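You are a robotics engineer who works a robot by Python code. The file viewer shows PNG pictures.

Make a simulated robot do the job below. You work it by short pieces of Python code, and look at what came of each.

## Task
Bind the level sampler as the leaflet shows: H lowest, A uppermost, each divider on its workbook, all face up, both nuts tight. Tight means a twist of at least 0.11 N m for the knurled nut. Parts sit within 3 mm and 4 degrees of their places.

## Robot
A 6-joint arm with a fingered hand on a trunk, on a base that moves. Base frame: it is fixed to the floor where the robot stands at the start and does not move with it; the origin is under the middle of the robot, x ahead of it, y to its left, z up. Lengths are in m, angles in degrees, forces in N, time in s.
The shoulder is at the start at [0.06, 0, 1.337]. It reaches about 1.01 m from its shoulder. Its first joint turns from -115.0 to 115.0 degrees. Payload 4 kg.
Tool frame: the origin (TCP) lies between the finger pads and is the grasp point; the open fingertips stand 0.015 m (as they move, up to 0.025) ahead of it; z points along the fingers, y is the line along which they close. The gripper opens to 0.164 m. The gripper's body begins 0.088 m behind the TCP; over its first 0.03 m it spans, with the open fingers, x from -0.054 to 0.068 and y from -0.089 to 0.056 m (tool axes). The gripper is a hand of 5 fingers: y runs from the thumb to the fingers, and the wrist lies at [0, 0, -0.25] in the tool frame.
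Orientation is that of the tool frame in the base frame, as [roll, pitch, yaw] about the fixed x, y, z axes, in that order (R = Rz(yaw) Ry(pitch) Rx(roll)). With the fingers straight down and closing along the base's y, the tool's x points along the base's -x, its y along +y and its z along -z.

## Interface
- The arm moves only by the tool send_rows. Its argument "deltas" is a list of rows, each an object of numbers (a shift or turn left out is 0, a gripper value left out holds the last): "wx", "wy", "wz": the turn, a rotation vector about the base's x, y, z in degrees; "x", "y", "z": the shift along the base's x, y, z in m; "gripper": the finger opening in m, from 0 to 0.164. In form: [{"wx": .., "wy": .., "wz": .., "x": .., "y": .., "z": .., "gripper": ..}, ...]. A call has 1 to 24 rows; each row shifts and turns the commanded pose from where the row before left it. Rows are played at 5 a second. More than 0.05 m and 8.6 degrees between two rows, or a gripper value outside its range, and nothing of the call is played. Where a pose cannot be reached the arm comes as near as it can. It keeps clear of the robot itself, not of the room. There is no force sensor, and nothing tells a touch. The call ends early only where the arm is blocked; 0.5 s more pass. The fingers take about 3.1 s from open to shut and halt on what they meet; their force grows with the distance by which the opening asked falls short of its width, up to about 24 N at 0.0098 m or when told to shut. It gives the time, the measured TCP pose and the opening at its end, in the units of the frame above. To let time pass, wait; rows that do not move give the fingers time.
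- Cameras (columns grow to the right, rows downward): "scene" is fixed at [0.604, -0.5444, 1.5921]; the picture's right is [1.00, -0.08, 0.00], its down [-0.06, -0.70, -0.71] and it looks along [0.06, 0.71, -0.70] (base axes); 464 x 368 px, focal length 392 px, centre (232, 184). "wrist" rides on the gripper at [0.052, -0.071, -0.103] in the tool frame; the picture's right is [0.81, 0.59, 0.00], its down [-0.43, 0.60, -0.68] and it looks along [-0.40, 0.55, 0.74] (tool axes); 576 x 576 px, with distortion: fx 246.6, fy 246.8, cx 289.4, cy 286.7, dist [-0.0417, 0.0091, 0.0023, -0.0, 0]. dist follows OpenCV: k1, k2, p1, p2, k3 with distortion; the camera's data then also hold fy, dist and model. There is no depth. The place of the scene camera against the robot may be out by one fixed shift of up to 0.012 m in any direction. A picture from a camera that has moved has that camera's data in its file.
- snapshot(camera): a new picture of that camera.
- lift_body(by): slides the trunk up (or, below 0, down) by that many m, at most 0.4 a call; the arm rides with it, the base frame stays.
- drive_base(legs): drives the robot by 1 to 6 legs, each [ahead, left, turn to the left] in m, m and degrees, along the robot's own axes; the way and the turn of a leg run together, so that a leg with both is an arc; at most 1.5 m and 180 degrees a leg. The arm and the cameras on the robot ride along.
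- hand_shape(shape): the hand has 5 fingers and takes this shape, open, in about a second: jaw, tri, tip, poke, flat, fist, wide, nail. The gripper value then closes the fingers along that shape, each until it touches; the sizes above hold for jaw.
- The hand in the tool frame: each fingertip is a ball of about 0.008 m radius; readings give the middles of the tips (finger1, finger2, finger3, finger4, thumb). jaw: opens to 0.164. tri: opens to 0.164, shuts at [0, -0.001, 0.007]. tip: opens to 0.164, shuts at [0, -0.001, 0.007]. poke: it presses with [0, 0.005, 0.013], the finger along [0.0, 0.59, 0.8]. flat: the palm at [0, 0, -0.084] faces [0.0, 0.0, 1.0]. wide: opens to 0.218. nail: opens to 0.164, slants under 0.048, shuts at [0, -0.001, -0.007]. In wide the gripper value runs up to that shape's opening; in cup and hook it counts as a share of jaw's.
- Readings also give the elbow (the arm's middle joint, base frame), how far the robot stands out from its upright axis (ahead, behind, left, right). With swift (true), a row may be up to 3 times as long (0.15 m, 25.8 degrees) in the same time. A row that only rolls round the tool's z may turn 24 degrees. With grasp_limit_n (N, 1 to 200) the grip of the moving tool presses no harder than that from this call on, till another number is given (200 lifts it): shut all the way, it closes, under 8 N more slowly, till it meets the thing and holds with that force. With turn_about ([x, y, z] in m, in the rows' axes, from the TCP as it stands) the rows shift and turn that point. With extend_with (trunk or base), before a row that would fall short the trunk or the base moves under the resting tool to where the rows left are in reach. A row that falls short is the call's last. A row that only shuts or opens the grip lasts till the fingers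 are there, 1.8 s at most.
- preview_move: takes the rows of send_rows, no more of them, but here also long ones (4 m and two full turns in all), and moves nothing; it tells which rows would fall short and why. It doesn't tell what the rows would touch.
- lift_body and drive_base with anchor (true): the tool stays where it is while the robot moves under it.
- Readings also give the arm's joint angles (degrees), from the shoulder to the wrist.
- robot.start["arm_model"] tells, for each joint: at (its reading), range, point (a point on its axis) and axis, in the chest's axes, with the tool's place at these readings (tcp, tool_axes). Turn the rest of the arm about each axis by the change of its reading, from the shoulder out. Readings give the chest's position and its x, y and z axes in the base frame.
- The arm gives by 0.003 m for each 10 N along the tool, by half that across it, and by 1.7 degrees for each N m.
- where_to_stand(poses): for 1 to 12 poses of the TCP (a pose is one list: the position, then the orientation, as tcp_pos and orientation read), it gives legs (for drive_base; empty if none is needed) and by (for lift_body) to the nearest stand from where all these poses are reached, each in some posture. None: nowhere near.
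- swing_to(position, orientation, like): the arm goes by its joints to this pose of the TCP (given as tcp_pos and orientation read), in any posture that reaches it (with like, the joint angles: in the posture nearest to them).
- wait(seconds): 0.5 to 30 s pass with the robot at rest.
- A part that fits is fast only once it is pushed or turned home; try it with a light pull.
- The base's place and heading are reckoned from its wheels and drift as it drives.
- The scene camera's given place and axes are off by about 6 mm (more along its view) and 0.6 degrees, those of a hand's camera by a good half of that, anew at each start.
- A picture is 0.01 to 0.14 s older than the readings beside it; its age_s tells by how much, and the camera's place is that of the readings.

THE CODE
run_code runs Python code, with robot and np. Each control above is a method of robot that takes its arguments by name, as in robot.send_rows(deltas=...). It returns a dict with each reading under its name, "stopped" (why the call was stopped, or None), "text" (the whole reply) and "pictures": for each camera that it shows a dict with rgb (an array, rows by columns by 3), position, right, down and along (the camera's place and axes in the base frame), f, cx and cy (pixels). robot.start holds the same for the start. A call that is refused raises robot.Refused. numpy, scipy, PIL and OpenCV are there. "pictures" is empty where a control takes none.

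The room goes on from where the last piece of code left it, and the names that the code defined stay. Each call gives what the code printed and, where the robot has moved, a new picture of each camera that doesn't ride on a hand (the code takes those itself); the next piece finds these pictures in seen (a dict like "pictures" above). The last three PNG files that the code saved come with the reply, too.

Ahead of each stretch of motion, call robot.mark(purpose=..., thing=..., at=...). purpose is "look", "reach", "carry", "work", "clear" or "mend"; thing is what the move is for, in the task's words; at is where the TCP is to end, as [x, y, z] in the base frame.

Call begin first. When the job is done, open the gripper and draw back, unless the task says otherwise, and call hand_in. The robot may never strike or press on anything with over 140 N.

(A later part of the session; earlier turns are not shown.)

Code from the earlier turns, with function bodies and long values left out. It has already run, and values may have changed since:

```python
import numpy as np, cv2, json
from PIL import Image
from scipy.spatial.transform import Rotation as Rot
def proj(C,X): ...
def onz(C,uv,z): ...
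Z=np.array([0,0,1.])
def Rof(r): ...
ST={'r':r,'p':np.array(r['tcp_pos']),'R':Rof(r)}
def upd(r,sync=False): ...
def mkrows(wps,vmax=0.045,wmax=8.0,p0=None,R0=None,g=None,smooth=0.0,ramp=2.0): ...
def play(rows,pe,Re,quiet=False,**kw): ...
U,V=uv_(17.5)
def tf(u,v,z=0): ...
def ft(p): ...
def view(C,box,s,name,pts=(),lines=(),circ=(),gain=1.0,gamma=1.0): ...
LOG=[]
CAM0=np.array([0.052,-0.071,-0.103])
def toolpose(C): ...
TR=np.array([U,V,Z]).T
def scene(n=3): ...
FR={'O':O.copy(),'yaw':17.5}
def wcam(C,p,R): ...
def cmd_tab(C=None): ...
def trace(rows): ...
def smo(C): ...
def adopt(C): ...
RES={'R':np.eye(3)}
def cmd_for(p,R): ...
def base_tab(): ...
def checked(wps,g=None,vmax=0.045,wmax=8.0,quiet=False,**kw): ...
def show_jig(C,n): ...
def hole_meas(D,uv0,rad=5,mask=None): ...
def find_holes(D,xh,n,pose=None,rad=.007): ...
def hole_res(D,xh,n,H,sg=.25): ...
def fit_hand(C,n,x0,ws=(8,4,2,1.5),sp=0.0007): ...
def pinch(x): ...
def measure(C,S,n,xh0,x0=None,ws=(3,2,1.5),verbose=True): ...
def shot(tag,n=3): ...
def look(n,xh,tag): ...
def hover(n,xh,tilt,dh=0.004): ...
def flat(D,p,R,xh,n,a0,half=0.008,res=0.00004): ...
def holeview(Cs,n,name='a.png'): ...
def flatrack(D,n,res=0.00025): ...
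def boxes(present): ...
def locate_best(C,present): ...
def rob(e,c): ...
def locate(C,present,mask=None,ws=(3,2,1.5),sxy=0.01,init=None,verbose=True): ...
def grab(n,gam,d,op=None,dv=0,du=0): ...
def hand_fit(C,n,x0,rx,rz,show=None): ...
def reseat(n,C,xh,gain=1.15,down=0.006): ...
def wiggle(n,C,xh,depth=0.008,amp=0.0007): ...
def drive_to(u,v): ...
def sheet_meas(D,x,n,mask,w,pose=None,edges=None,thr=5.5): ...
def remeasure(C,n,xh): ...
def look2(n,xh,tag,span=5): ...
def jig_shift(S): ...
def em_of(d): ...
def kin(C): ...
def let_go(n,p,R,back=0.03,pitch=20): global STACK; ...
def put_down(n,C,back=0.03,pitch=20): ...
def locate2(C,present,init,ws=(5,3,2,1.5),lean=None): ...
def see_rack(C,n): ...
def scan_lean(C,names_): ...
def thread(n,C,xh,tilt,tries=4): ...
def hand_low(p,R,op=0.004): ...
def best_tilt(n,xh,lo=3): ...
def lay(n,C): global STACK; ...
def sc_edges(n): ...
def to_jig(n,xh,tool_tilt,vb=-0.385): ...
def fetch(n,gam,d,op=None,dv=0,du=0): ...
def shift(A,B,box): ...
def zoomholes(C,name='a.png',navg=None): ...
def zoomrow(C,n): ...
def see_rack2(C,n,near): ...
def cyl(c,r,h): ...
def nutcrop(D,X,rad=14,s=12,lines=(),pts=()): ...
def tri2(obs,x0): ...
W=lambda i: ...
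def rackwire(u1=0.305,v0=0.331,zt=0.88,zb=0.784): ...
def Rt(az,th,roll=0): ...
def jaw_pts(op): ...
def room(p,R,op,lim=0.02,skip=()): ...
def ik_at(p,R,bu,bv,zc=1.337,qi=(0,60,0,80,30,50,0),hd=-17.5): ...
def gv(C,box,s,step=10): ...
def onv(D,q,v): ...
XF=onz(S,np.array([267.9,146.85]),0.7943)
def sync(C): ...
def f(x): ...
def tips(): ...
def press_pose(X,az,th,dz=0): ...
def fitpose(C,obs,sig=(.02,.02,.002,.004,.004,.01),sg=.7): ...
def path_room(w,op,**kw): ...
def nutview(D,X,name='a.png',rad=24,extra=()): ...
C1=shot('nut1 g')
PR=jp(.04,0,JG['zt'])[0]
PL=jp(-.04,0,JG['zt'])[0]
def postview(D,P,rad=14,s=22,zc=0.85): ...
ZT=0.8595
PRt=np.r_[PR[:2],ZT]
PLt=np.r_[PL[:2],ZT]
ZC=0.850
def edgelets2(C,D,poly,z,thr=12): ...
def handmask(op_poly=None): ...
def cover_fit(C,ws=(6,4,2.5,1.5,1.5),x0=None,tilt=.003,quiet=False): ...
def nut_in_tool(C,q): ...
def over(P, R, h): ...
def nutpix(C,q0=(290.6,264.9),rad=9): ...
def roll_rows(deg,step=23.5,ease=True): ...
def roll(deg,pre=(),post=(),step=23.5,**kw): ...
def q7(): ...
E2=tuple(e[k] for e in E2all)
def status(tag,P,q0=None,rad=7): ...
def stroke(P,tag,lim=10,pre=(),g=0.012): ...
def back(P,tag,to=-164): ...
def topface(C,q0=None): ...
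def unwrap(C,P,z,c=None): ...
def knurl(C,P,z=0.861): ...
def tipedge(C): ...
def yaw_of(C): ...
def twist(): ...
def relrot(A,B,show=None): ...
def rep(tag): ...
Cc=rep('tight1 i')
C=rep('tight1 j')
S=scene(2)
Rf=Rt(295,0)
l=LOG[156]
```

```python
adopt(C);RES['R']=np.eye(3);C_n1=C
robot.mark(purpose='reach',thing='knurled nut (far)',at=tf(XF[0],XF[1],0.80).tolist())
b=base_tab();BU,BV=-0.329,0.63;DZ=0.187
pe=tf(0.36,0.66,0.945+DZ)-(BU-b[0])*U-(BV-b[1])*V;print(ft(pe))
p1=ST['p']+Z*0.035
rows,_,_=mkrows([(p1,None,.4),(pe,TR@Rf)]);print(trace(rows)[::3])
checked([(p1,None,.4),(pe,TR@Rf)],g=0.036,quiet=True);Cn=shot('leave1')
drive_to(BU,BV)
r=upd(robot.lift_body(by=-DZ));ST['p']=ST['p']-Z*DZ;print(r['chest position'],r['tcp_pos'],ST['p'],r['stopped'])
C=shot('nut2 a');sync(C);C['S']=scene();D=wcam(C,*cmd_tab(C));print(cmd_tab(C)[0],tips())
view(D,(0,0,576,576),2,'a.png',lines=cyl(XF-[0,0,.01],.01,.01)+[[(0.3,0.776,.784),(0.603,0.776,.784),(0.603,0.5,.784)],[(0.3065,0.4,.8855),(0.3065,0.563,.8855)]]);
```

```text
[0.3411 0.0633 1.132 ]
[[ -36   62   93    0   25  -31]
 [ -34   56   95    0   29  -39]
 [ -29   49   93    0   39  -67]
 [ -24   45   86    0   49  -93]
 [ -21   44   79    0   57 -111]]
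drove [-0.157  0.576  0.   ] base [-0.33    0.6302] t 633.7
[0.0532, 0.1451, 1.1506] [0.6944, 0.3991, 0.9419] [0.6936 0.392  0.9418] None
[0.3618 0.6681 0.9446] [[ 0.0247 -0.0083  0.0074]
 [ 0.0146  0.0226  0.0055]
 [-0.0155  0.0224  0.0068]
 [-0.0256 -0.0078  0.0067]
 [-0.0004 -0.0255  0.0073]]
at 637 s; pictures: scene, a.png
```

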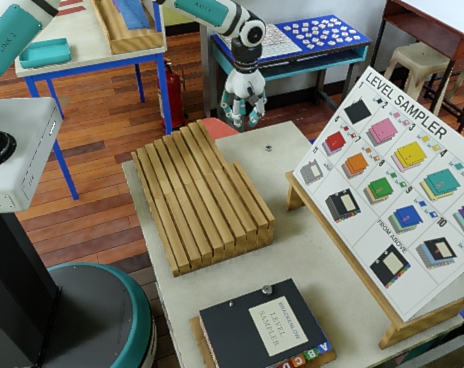

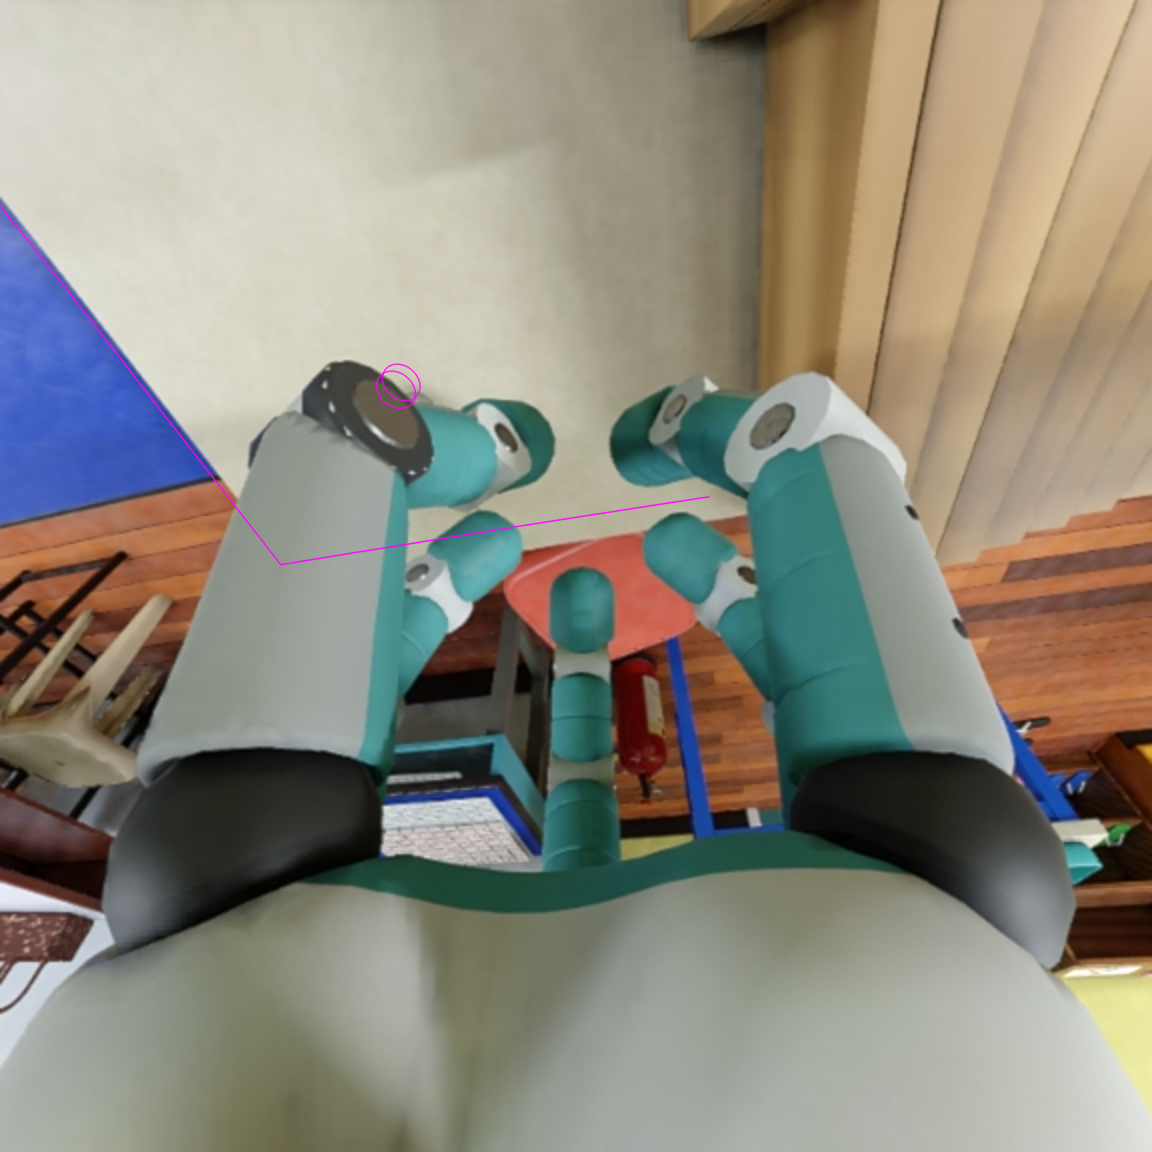

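```python
Xe=onz(D,np.array([207,206.]),0.7943);print(Xe)
checked([cmd_for(np.r_[Xe[:2]+[0,.004],0.885],Rf)],vmax=0.025,quiet=True)
C=shot('nut2 b');D=wcam(C,*cmd_tab(C));print(ST['r']['joint angles'],np.round((np.array(ST['r']['tcp_pos'])-ST['p'])*1e3,1),np.round(np.degrees(Rot.from_matrix(Rof(ST['r'])@ST['R'].T).as_rotvec()),2))
nutview(D,Xe,rad=35);
```

```text
[0.4565 0.6843 0.7943]
[-22.6, 67.1, 0.0, 45.0, 0.1, 67.8, -109.4] [ 0.3 -0.9  0.5] [-0.07  0.21  0.16]
at 638 s; pictures: scene, a.png
```

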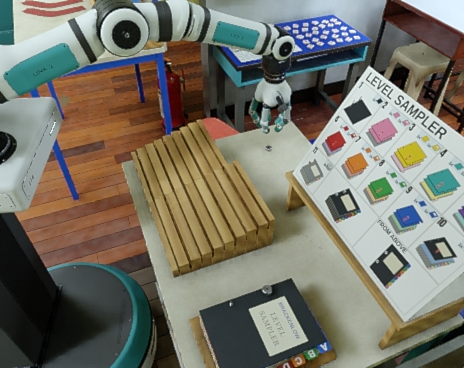

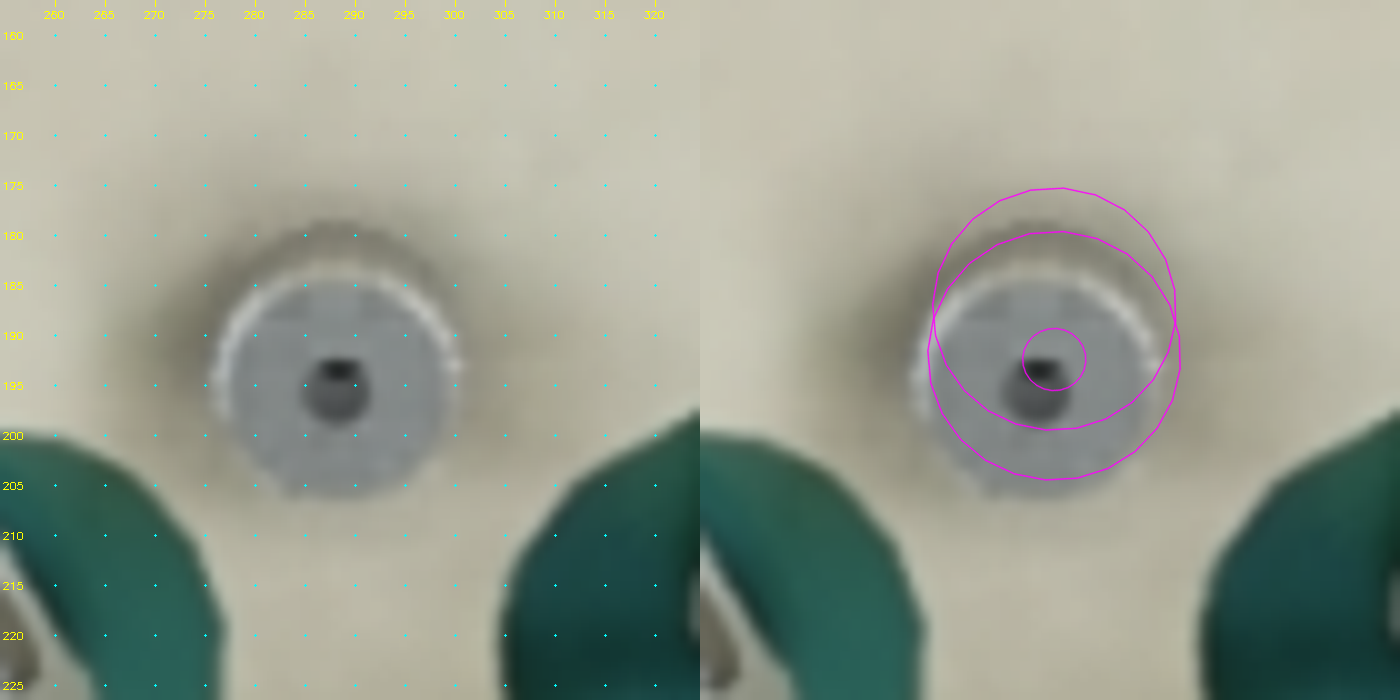

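```python
Xe=onz(D,np.array([288.1,195.6]),0.7943);print(Xe)
checked([cmd_for(np.r_[Xe[:2],0.85],Rf),cmd_for(np.r_[Xe[:2],0.816],Rf)+(0.6,)],vmax=0.018,quiet=True)
C=shot('nut2 c');D=wcam(C,*cmd_tab(C));print(ST['r']['joint angles'],np.round((np.array(ST['r']['tcp_pos'])-ST['p'])*1e3,1))
nutview(D,Xe,rad=27);
```

```text
[0.4584 0.6865 0.7943]
[-22.5, 74.5, 0.0, 41.4, 0.1, 64.1, -109.6] [-0.4 -0.3  0.9]
at 640 s; pictures: scene, a.png
```

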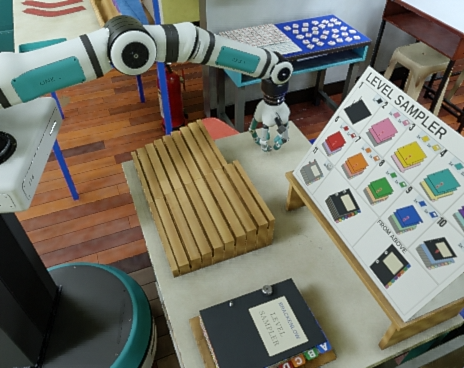

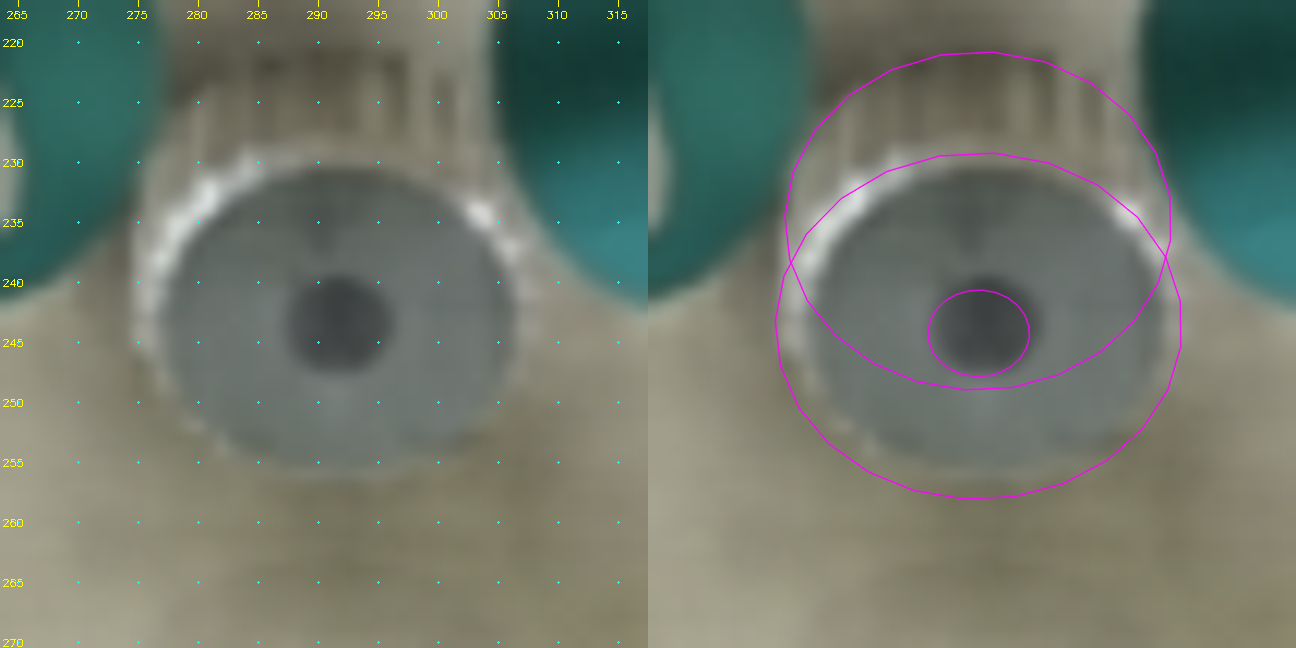

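```python
Xe=onz(D,np.array([291.8,243.5]),0.7943);print(Xe)
checked([cmd_for(np.r_[Xe[:2],0.7985],Rf)],g=0.03,vmax=0.006,quiet=True)
C=shot('nut2 d');D=wcam(C,*cmd_tab(C));print(np.round((np.array(ST['r']['tcp_pos'])-ST['p'])*1e3,1),twist())
Image.fromarray(np.hstack([gv(l,(255,220,327,296),9,5) for l in (C1,C)])).save('a.png')
```

```text
[0.4578 0.686  0.7943]
[0.9 0.9 0.1] (array([-1.6,  1.9,  0.2, -1.3, -1. ]), array([22.4, 22.1, 22.5, 22.2, 22. ]), array([6.5, 7.1, 6.8, 7.2, 7.3]))
at 642 s; pictures: scene, a.png
```

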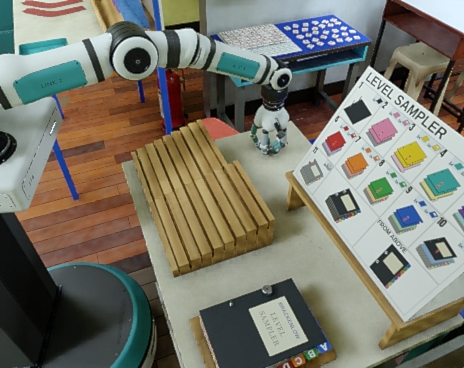

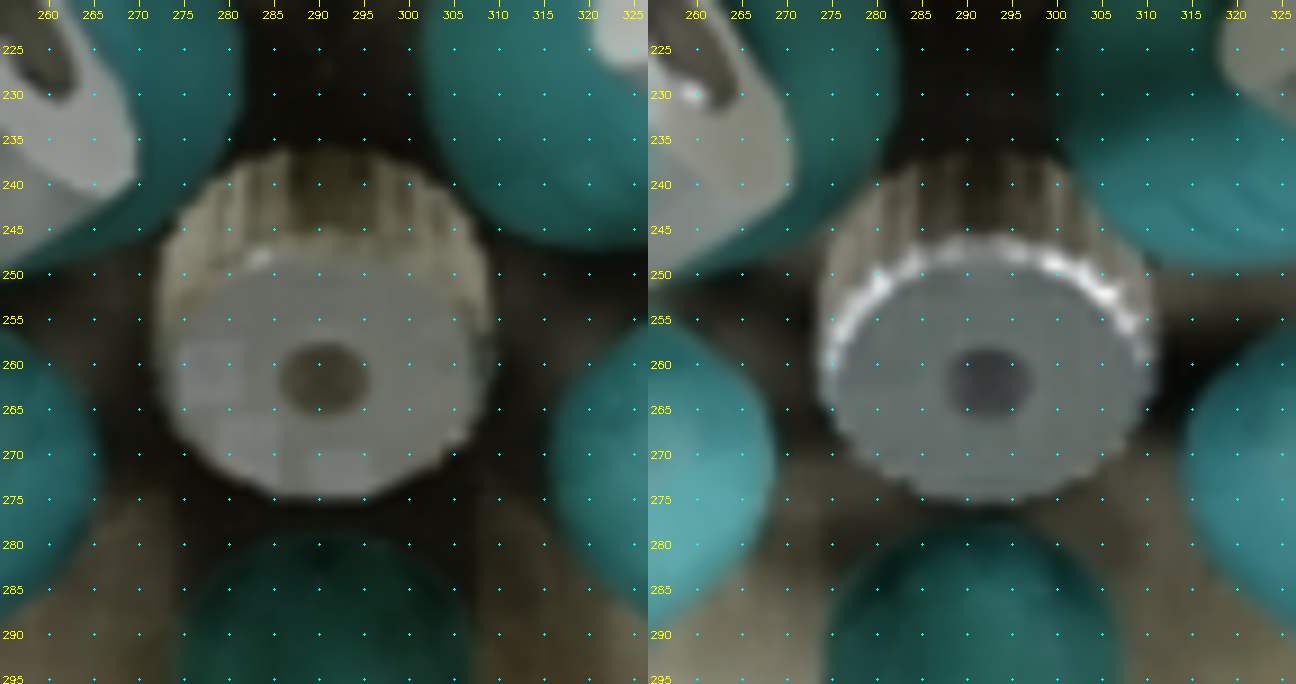

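```python
p,R=cmd_tab(C);C['pose']=(p+np.r_[(XF-Xe)[:2],0],R);adopt(C);RES['R']=np.eye(3)
r=upd(robot.send_rows(deltas=[{'gripper':0.012}],grasp_limit_n=10));print(r['opening'])
robot.mark(purpose='carry',thing='knurled nut (far)',at=tf(PL[0],PL[1],0.868).tolist())
p=cmd_tab()[0];checked([cmd_for(p+Z*0.015,Rf)+(0.4,),cmd_for(p+[-0.01,-0.005,0.06],Rf)],vmax=0.018,quiet=True)
C=shot('nut2 e');q,s=nutpix(C,(290.6,264),5);print(q,s,ST['r']['opening'],twist())
assert s>6 and ST['r']['opening']>0.0145
cd=Rf@CAM0;cd[2]=0;cd/=np.linalg.norm(cd);pre=np.r_[PL[:2],0.895]-0.036*cd
w=[(np.array([0.40,0.635,0.925]),Rf),(np.array([0.30,0.52,0.94]),Rf),(np.array([0.17,0.28,0.92]),Rf),(pre,Rf,.6)];print(path_room(w,0.017,vmax=.04))
checked([cmd_for(*x[:2])+tuple(x[2:]) for x in w],vmax=0.04,quiet=True)
C=shot('post2 a');C['S']=scene();D=wcam(C,*cmd_tab(C));print(ST['r']['joint angles'],ST['r']['opening'],np.round(np.degrees(Rot.from_matrix(Rof(ST['r'])@ST['R'].T).as_rotvec()),2))
view(D,(0,0,576,400),2.2,'a.png',pts=[PRt[None],PLt[None],E2[0][::15]]);
```

```text
0.0185
[291.85 265.  ] 17.6 0.0185 (array([2. , 1.7, 0.9, 2.9, 1.2]), array([14.9, 14.9, 15. , 14.9, 14.7]), array([5.4, 4.8, 6.7, 6.7, 5.8]))
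{}
[25.5, 37.8, 0.0, 97.9, 0.1, 44.3, -157.6] 0.0179 [0.07 0.21 0.16]
at 649 s; pictures: scene, a.png
```

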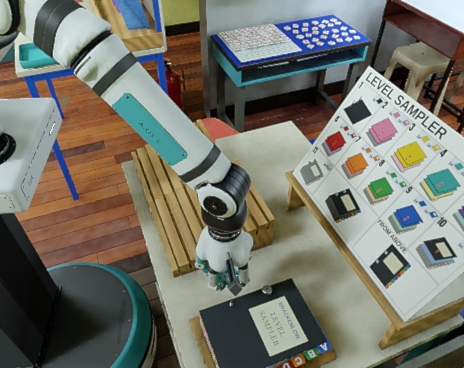

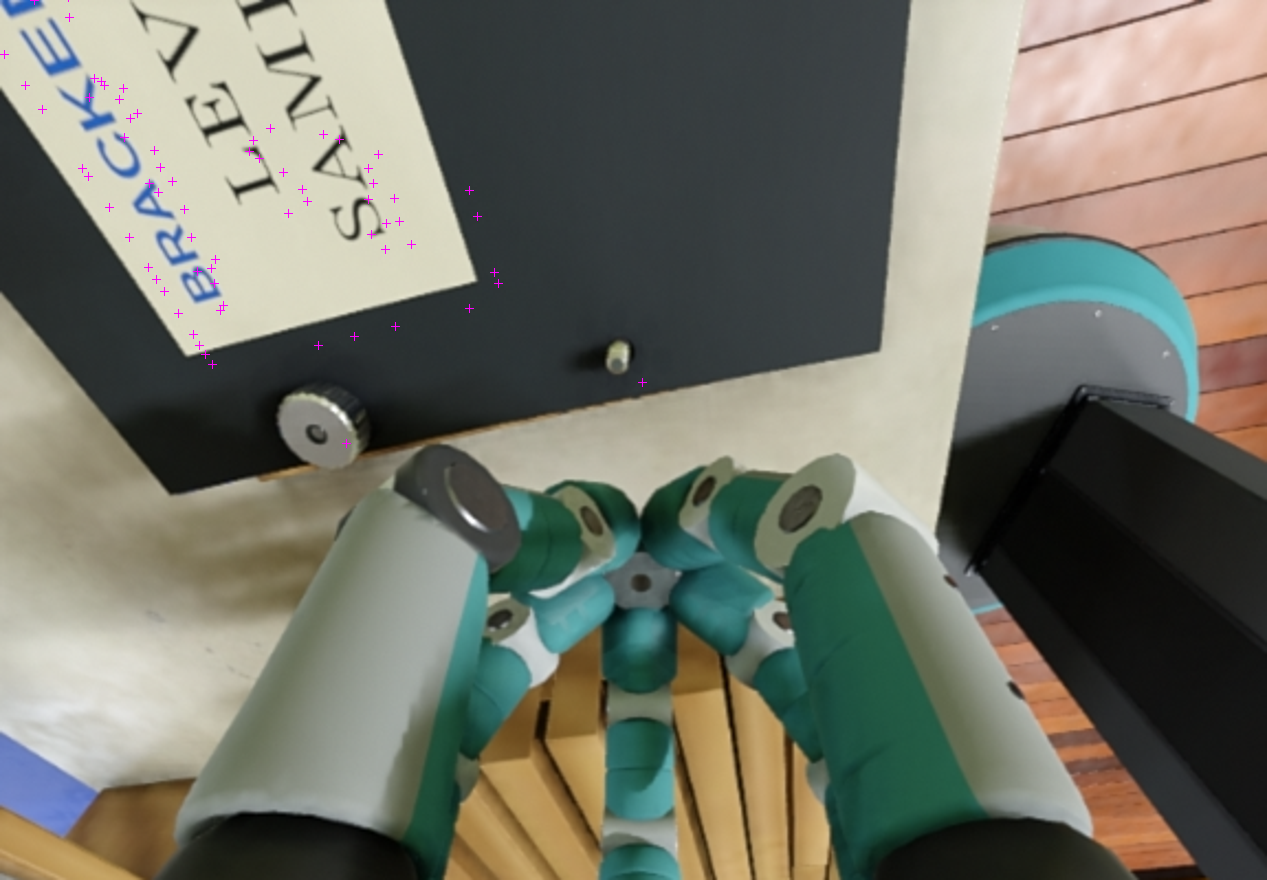

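```python
LC=[np.array([0.2459,0.1658,0.85]),np.array([0.1662,0.166,0.85])]
x=fitpose(C,[(LC[0],np.array((187,357))/2.2-.27),(LC[1],np.array((478,281))/2.2-.27)],sig=(.03,.03,.003,.002,.002,.04),sg=.5)
x=cover_fit(C,ws=(3,2,1.5,1.5),x0=x,tilt=.002);D=wcam(C,*C['pose'])
Image.fromarray(postview(D,PLt)).save('a.png');nutview(D,np.r_[PR[:2],0.8605],'b.png',rad=28);print(proj(D,PLt[None]),nutpix(C,(290.6,264.5),4))
```

```text
pose off [-4.1  5.4 -1.1] [ 0.    0.   -0.26] res [ 0. -0. -0.  0.]
cover fit 856 med 0.1 mm [-4.69  5.14 -1.03] deg [ 0.01 -0.12  0.03]
[[281.1595 165.8812]] (array([291.1, 264.5]), np.float64(46.7))
at 649 s; pictures: a.png, b.png
```

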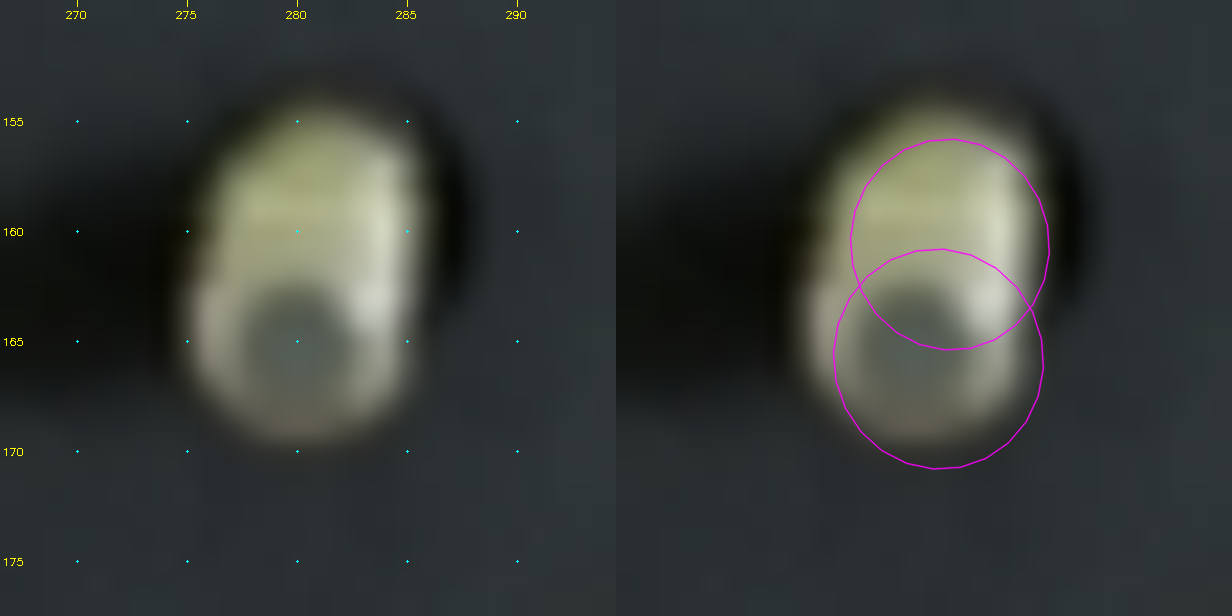

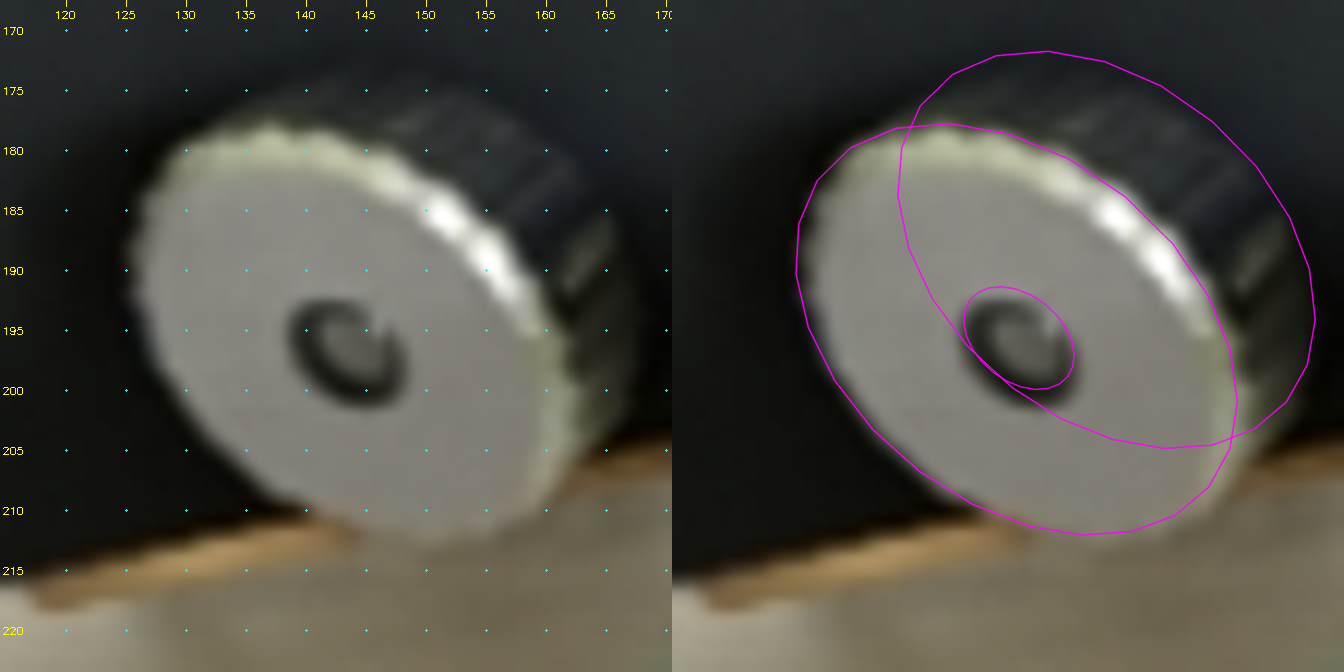

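```python
PL2=onz(D,np.array([280.0,164.9]),ZT);print(PL2-PLt);E2lab=E2
E4=edgelets2(C,D,[(385,4),(425,4),(410,170),(305,185),(300,170),(385,150)],ZC);print(len(E4[0]),E4[0].min(0),E4[0].max(0))
E2=tuple(np.concatenate([a,b]) for a,b in zip(E2lab,E4))
NT=nut_in_tool(C,(291.1,264.5));print(NT);adopt(C);RES['R']=np.eye(3)
t1=over(PL2,Rf,0.005)
checked([cmd_for(t1[0]+[0,0,0.004]-0.008*cd,Rf),cmd_for(*over(PL2,Rf,0.003))+(.5,)],vmax=0.01,quiet=True)
C=shot('post2 b');cover_fit(C,ws=(4,3,2,1.5,1.5),tilt=.002);p,R=C['pose'];print('nut underside - tip mm',np.round((p+R@(NT+[0,0,.01])-PL2)*1e3,2))
view(wcam(C,p,R),(0,0,576,400),2.2,'a.png',pts=[E2[0][::12],PL2[None]]);
```

```text
[ 0.0005 -0.0006  0.    ]
127 [0.0723 0.1404 0.85  ] [0.125  0.1995 0.85  ]
[-0.     -0.      0.0021]
cover fit 1181 med 0.11 mm [ 0.23  0.19 -0.63] deg [-0.03 -0.11 -0.02]
nut underside - tip mm [0.26 0.19 2.37]
at 651 s; pictures: scene, a.png
```

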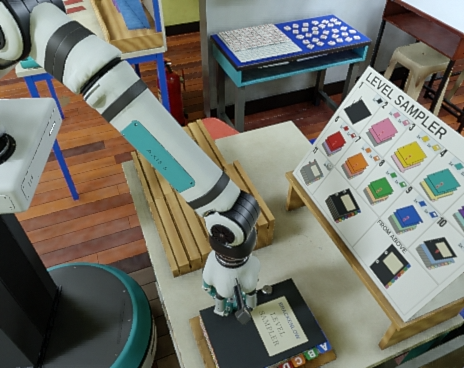

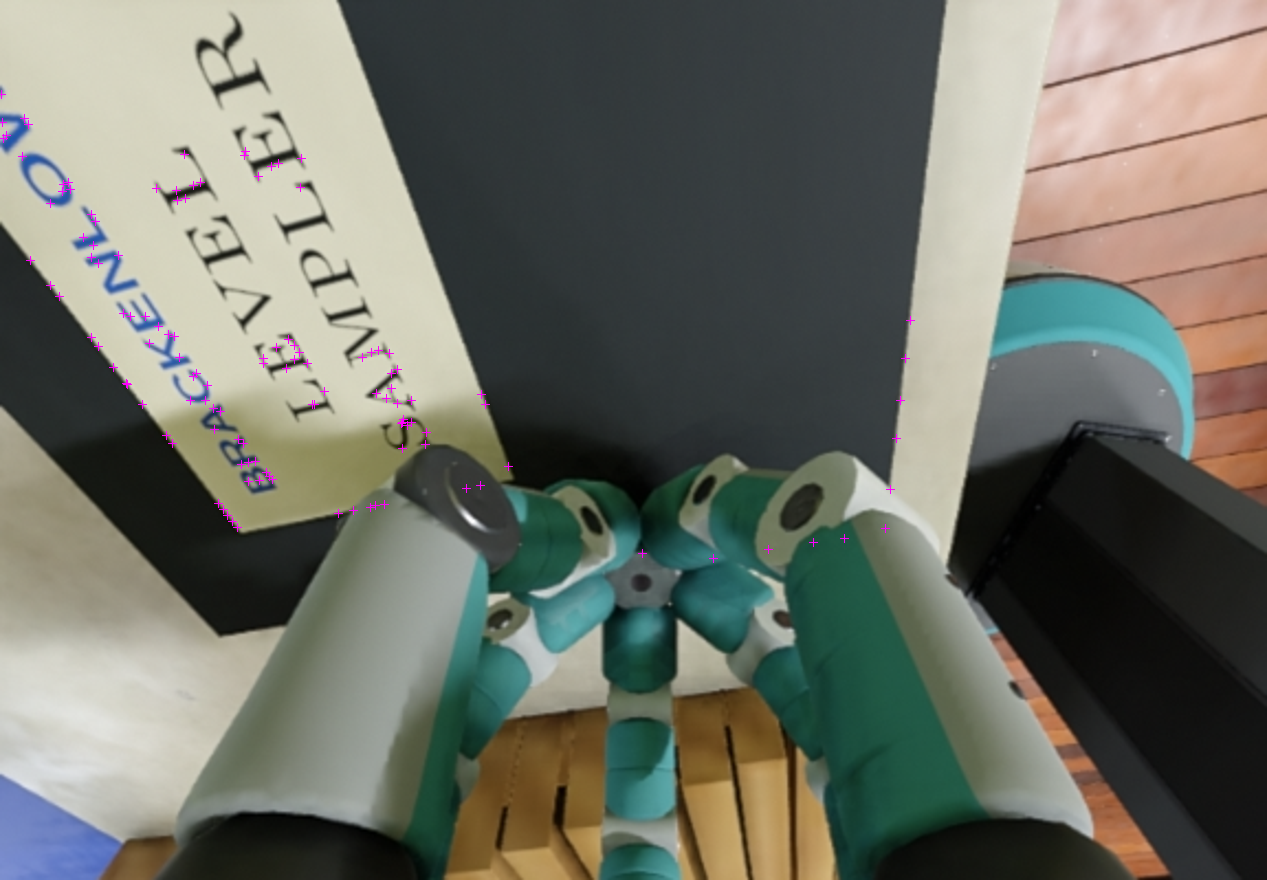

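```python
adopt(C);RES['R']=np.eye(3)
checked([cmd_for(*over(PL2,Rf,0.0008)),cmd_for(*over(PL2,Rf,-0.0056))],vmax=0.0025,quiet=True)
C=status('post2 c',PL2,(291,264.5),4);print(twist())
Image.fromarray(np.hstack([view(l,(250,215,330,305),6,None,gamma=.6) for l in LOG[-2:]])).save('a.png')
```

```text
post2 c tool-post mm [-0.39 -0.43  7.69] dev z 1.16 nut px [291.25 264.5 ] 40.7 nut top over tip 4.91 side -0.36 op 0.0179 q7 -160.8 t 652.7
(array([-1.7,  0.6,  0.9,  2.9,  1.2]), array([14.5, 15.2, 15. , 14.9, 14.7]), array([4.4, 5.1, 6.7, 6.7, 5.8]))
at 653 s; pictures: scene, a.png
```

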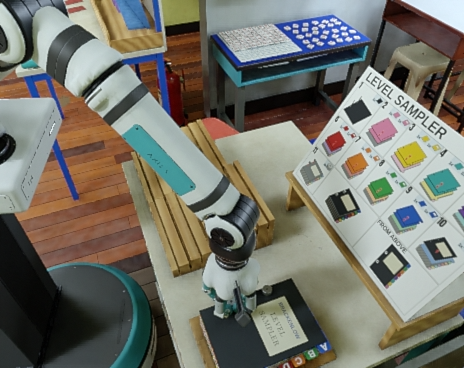

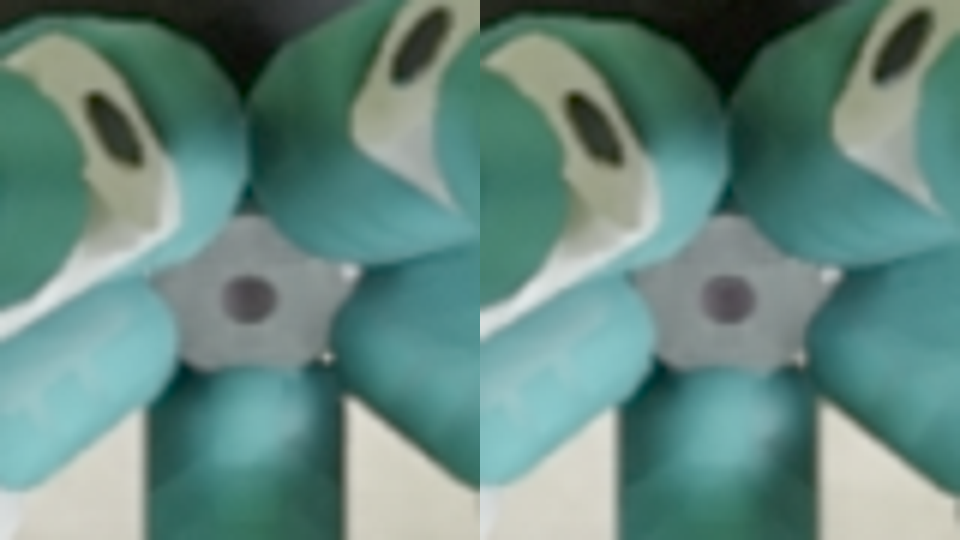

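```python
robot.mark(purpose='work',thing='knurled nut (far)',at=ST['p'].tolist())
roll(164-q7());print(twist(),ST['r']['tcp_pos']);C=back(PL2,'post2 d')
dz=-(C['pose'][0][2]-ZT-0.0052);print('dz',dz)
Cg=stroke(PL2,'post2 s2',lim=8,pre=[{'z':float(dz)}] if abs(dz)>0.0006 else []);C=back(PL2,'post2 e')
Cg=stroke(PL2,'post2 s3',lim=8);C=back(PL2,'post2 f')
L=[l for l in LOG if l['tag'] in('post2 d','post2 e','post2 f')]
Image.fromarray(np.hstack([view(l,(262,225,322,295),7,None,gamma=.7) for l in L])).save('a.png')
```

```text
(array([-1.6,  0.6,  0.9,  3.1,  1.2]), array([15.8, 15.2, 15. , 13.6, 14.7]), array([6.2, 5.1, 6.7, 4.7, 5.8])) [0.6347, -0.1186, 0.8636]
post2 d tool-post mm [-0.42 -0.31  7.56] dev z 1.04 nut px [290.85 263.5 ] 58.9 nut top over tip 4.08 side -0.21 op 0.0266 q7 -164.3 t 660.8
dz -0.002359221535429872
  end: op 0.0152 q7 164.9 roll lag 0.22 tip twist [ 2.4  1.1  2.7 -4.   0. ] r [13.4 12.1 13.4 12.8 13. ] z [5.  4.6 4.9 4.9 5.4] tcp z 0.8604
post2 e tool-post mm [-0.21  1.16  5.39] dev z 1.23 nut px [290.85 264.5 ] 57.5 nut top over tip 4.73 side -0.22 op 0.0279 q7 -164.2 t 670.3
  end: op 0.0154 q7 163.4 roll lag 0.22 tip twist [-0.2 -5.  -0.1  2.7 -3.1] r [14.1 13.3 12.5 12.2 12.8] z [4.9 6.2 5.2 5.5 5.6] tcp z 0.8614
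post2 f tool-post mm [-1.11  1.4   5.27] dev z 1.1 nut px [290.6  263.25] 47.5 nut top over tip 3.64 side -1.03 op 0.0281 q7 -164.3 t 679.3
at 679 s; pictures: scene, a.png
```

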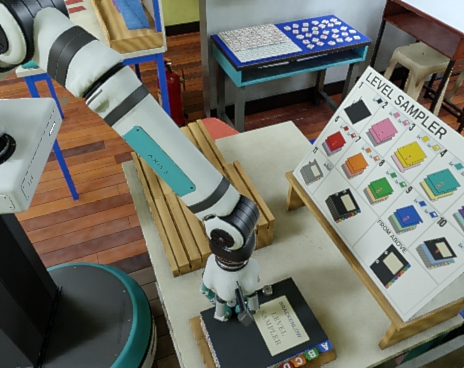

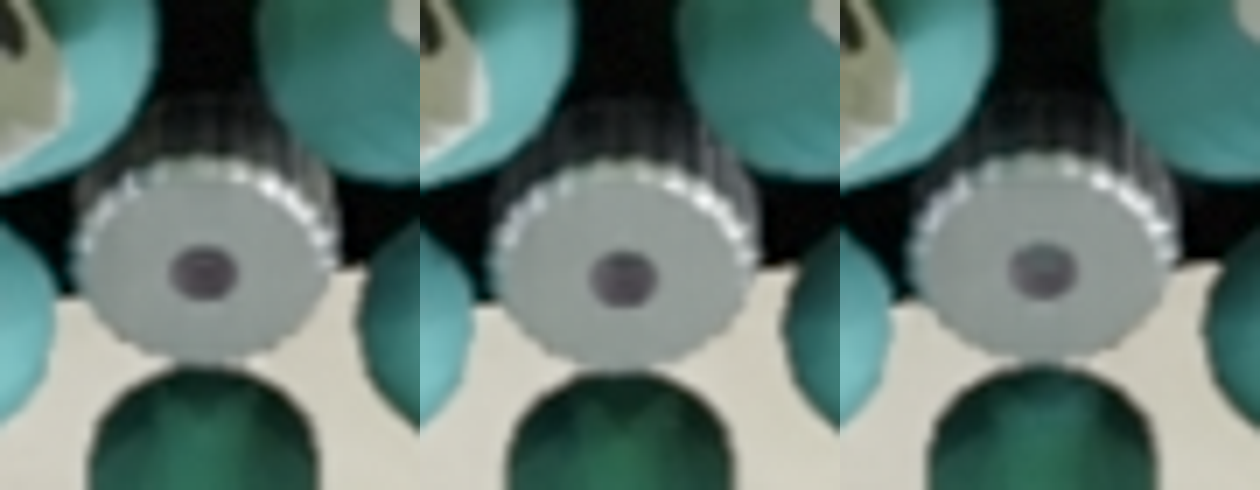

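```python
Cg=stroke(PL2,'post2 s4',lim=8);C=back(PL2,'post2 g')
L=[l for l in LOG if l['tag'] in('post2 f','post2 g')]
Image.fromarray(np.hstack([view(l,(270,240,312,285),10,None,gamma=.7) for l in L+[x for x in LOG if x['tag']=='tight1 f']])).save('a.png');print(ST['r']['tcp_pos'],twist())
```

```text
end: op 0.0171 q7 164.5 roll lag -0.18 tip twist [ 0.1 -3.1  1.2  2.  -0.9] r [13.3 12.4 13.1 12.6 12.4] z [4.9 4.8 4.6 4.8 4.2] tcp z 0.8613
post2 g tool-post mm [-1.42  0.97  5.09] dev z 0.93 nut px [290.6  263.25] 42.1 nut top over tip 2.85 side -1.25 op 0.0281 q7 -164.4 t 688.5
[0.6346, -0.1181, 0.8615] (array([ 1.6,  0.6, -0.8,  2.2, -0.3]), array([21.3, 20.4, 21.2, 21.4, 21.6]), array([5.8, 6.3, 6.1, 6.4, 5.9]))
at 688 s; pictures: scene, a.png
```

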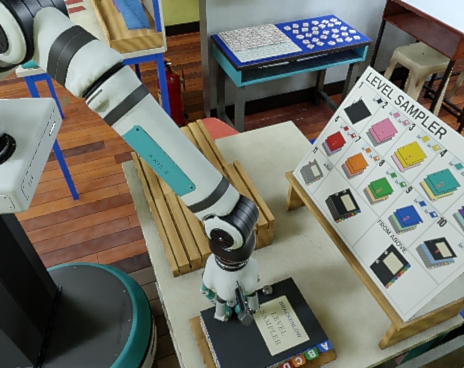

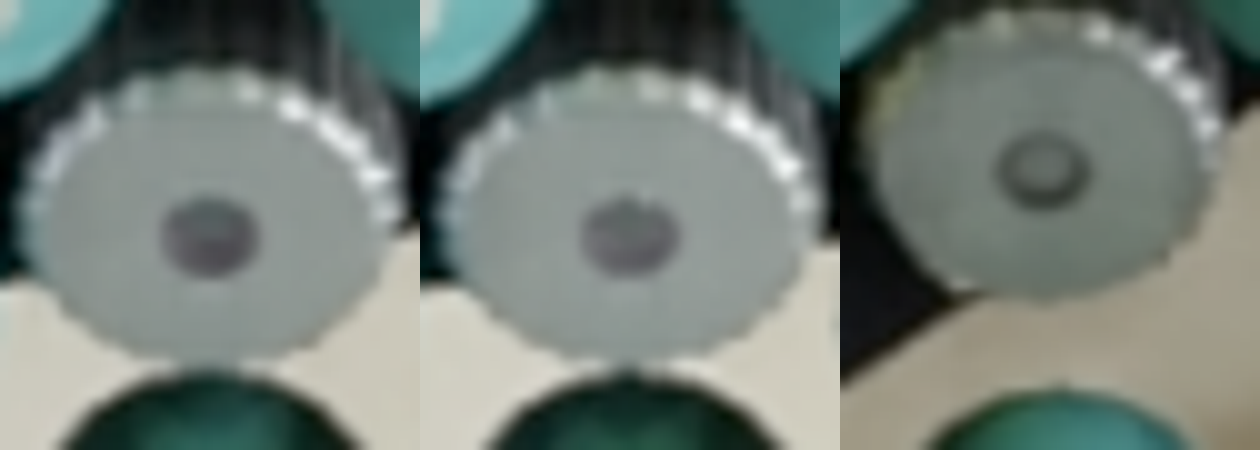

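```python
def lag(): return round(float(np.degrees(Rot.from_matrix(ST['R'].T@Rof(ST['r'])).as_rotvec())[2]),2)
def tw_rep(tag):
    tw=twist();print(tag,'op',ST['r']['opening'],'twist',tw[0],'r',tw[1],'z',tw[2],'q7',q7(),'lag',lag(),'tcp z',ST['r']['tcp_pos'][2]);return tw
roll(110,pre=[{'z':-0.0008},{'gripper':0.008}],grasp_limit_n=8.0);tw=tw_rep('110');tot=110;Cs=[shot('tight2 0')]
while tw[0][:4].mean()>-5 and np.abs(tw[0]).max()<15 and q7()<125 and ST['r']['tcp_pos'][2]<0.8635:
    roll(28,step=14);tot+=28;tw=tw_rep(str(tot));Cs.append(shot('tight2 %d'%tot))
Image.fromarray(np.hstack([view(l,(245,215,335,305),3,None,gamma=.7) for l in Cs[-5:]])).save('a.png')
```

```text
110 op 0.0164 twist [-2.3  0.1 -1.9 -0.5  0. ] r [11.8 12.5 12.  12.3 12.9] z [3.9 5.6 4.4 5.  5.5] q7 -53.7 lag -0.08 tcp z 0.8609
138 op 0.0164 twist [-7.  -5.6 -7.5 -3.1  0. ] r [12.8 11.9 11.7 12.4 12.9] z [4.6 4.8 5.4 4.  5.5] q7 -25.7 lag -0.08 tcp z 0.8608
at 692 s; pictures: scene, a.png
```

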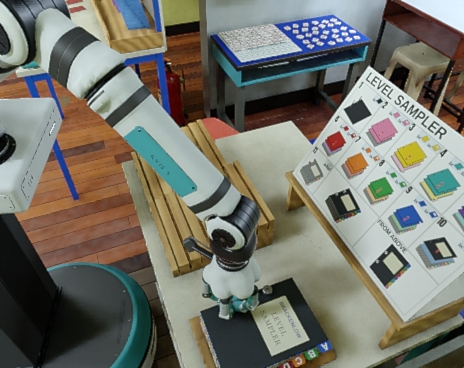

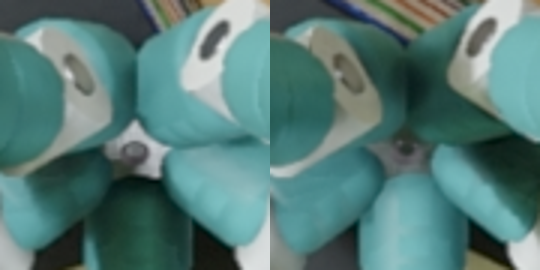

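```python
roll(24,step=8);tw=tw_rep('162');Cb=shot('tight2 162');Cs.append(Cb)
Image.fromarray(np.hstack([view(l,(245,215,335,305),5,None,gamma=.7) for l in Cs[-3:]])).save('a.png');view(Cb,(0,0,576,480),1.6,'b.png');
for l in Cs: print(l['r']['orientation'],np.round(np.degrees(Rot.from_matrix(l['cmd'][1].T@toolpose(l)[1]).as_rotvec()),2))
```

```text
162 op 0.0161 twist [-13.2 -14.5  -2.8  -5.8   0. ] r [11.  12.6 12.4 13.3 12.9] z [4.  5.2 4.7 4.6 5.5] q7 -1.8 lag -0.08 tcp z 0.8608
[-180.0, 0.2, 117.1] [-0.06 -0.22 -0.11]
[-179.8, 0.1, 89.1] [ 0.32 -0.26 -0.18]
[-179.8, 0.2, 65.1] [ 0.07 -0.08 -0.04]
at 693 s; pictures: scene, a.png, b.png
```

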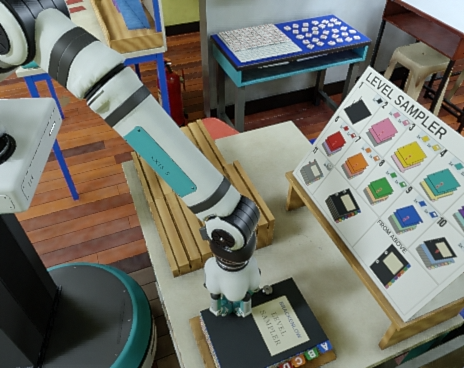

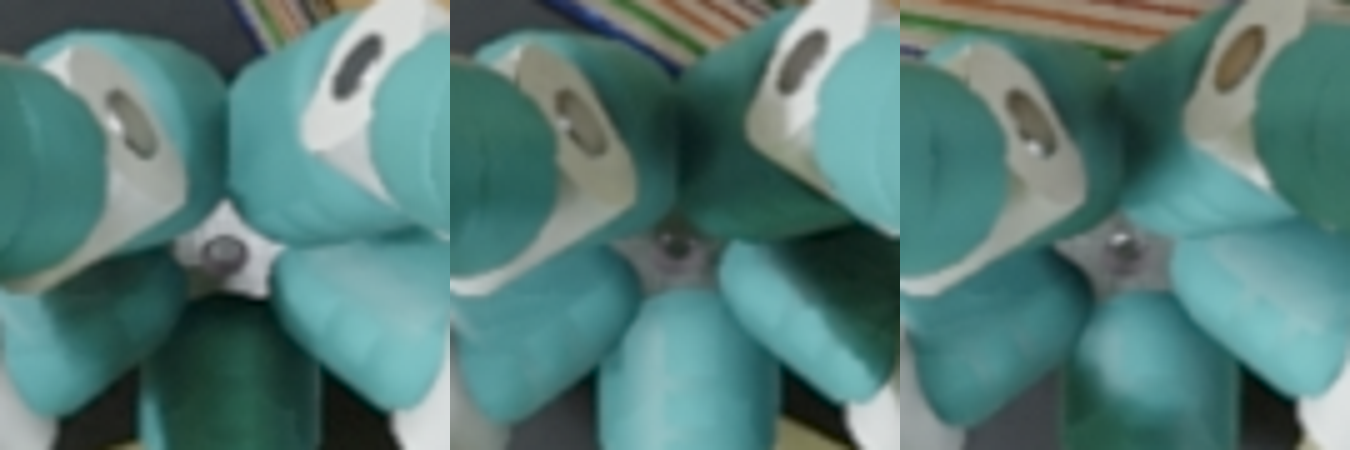

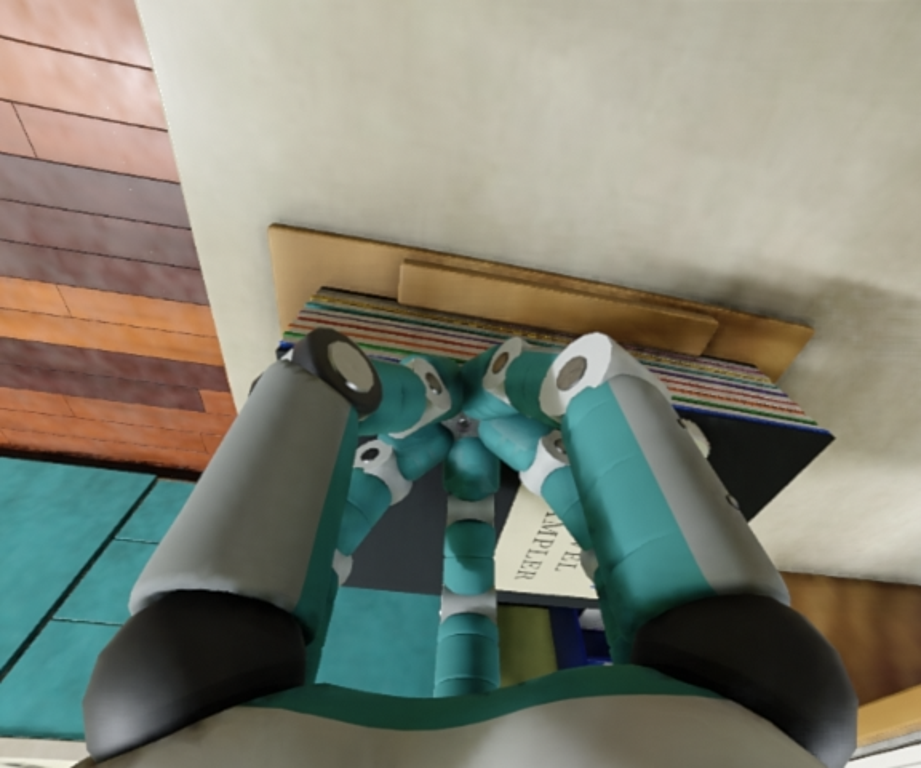

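```python
C=back(PL2,'post2 h');print(yaw_of(C));Ch=C
play([{'z':0.0003},{'gripper':0.008},{}],ST['p']+Z*0.0003,ST['R'],quiet=True,grasp_limit_n=8.0)
Ca=rep('tight2 g')
roll(18,step=9);Cb=rep('tight2 h')
Image.fromarray(np.hstack([view(l,(245,215,335,305),5,None,gamma=.7) for l in LOG[-3:]])).save('a.png')
```

```text
post2 h tool-post mm [-1.78  1.59  4.98] dev z 1.61 nut px [290.6  262.75] 42.1 nut top over tip 3.01 side -1.72 op 0.0274 q7 -164.1 t 696.4
(array([-1.76,  1.59,  1.61]), -1.68)
tight2 g op 0.0158 twist [ 0.8 -1.1 -1.9 -0.6  0.4] r [15.9 16.4 15.7 16.  16.1] z [6.9 6.4 5.8 6.3 7. ] q7 -164.0 yaw -132.6 fit (array([-1.75,  0.39,  1.87]), -1.43)
tight2 h op 0.0161 twist [-11.4 -10.3  -5.7 -10.5  -0.9] r [13.7 12.4 12.3 12.3 12.9] z [4.7 3.3 5.2 4.7 4.7] q7 -145.5 yaw -150.9 fit (array([-1.93,  0.88,  0.36]), -1.4)
at 698 s; pictures: scene, a.png
```

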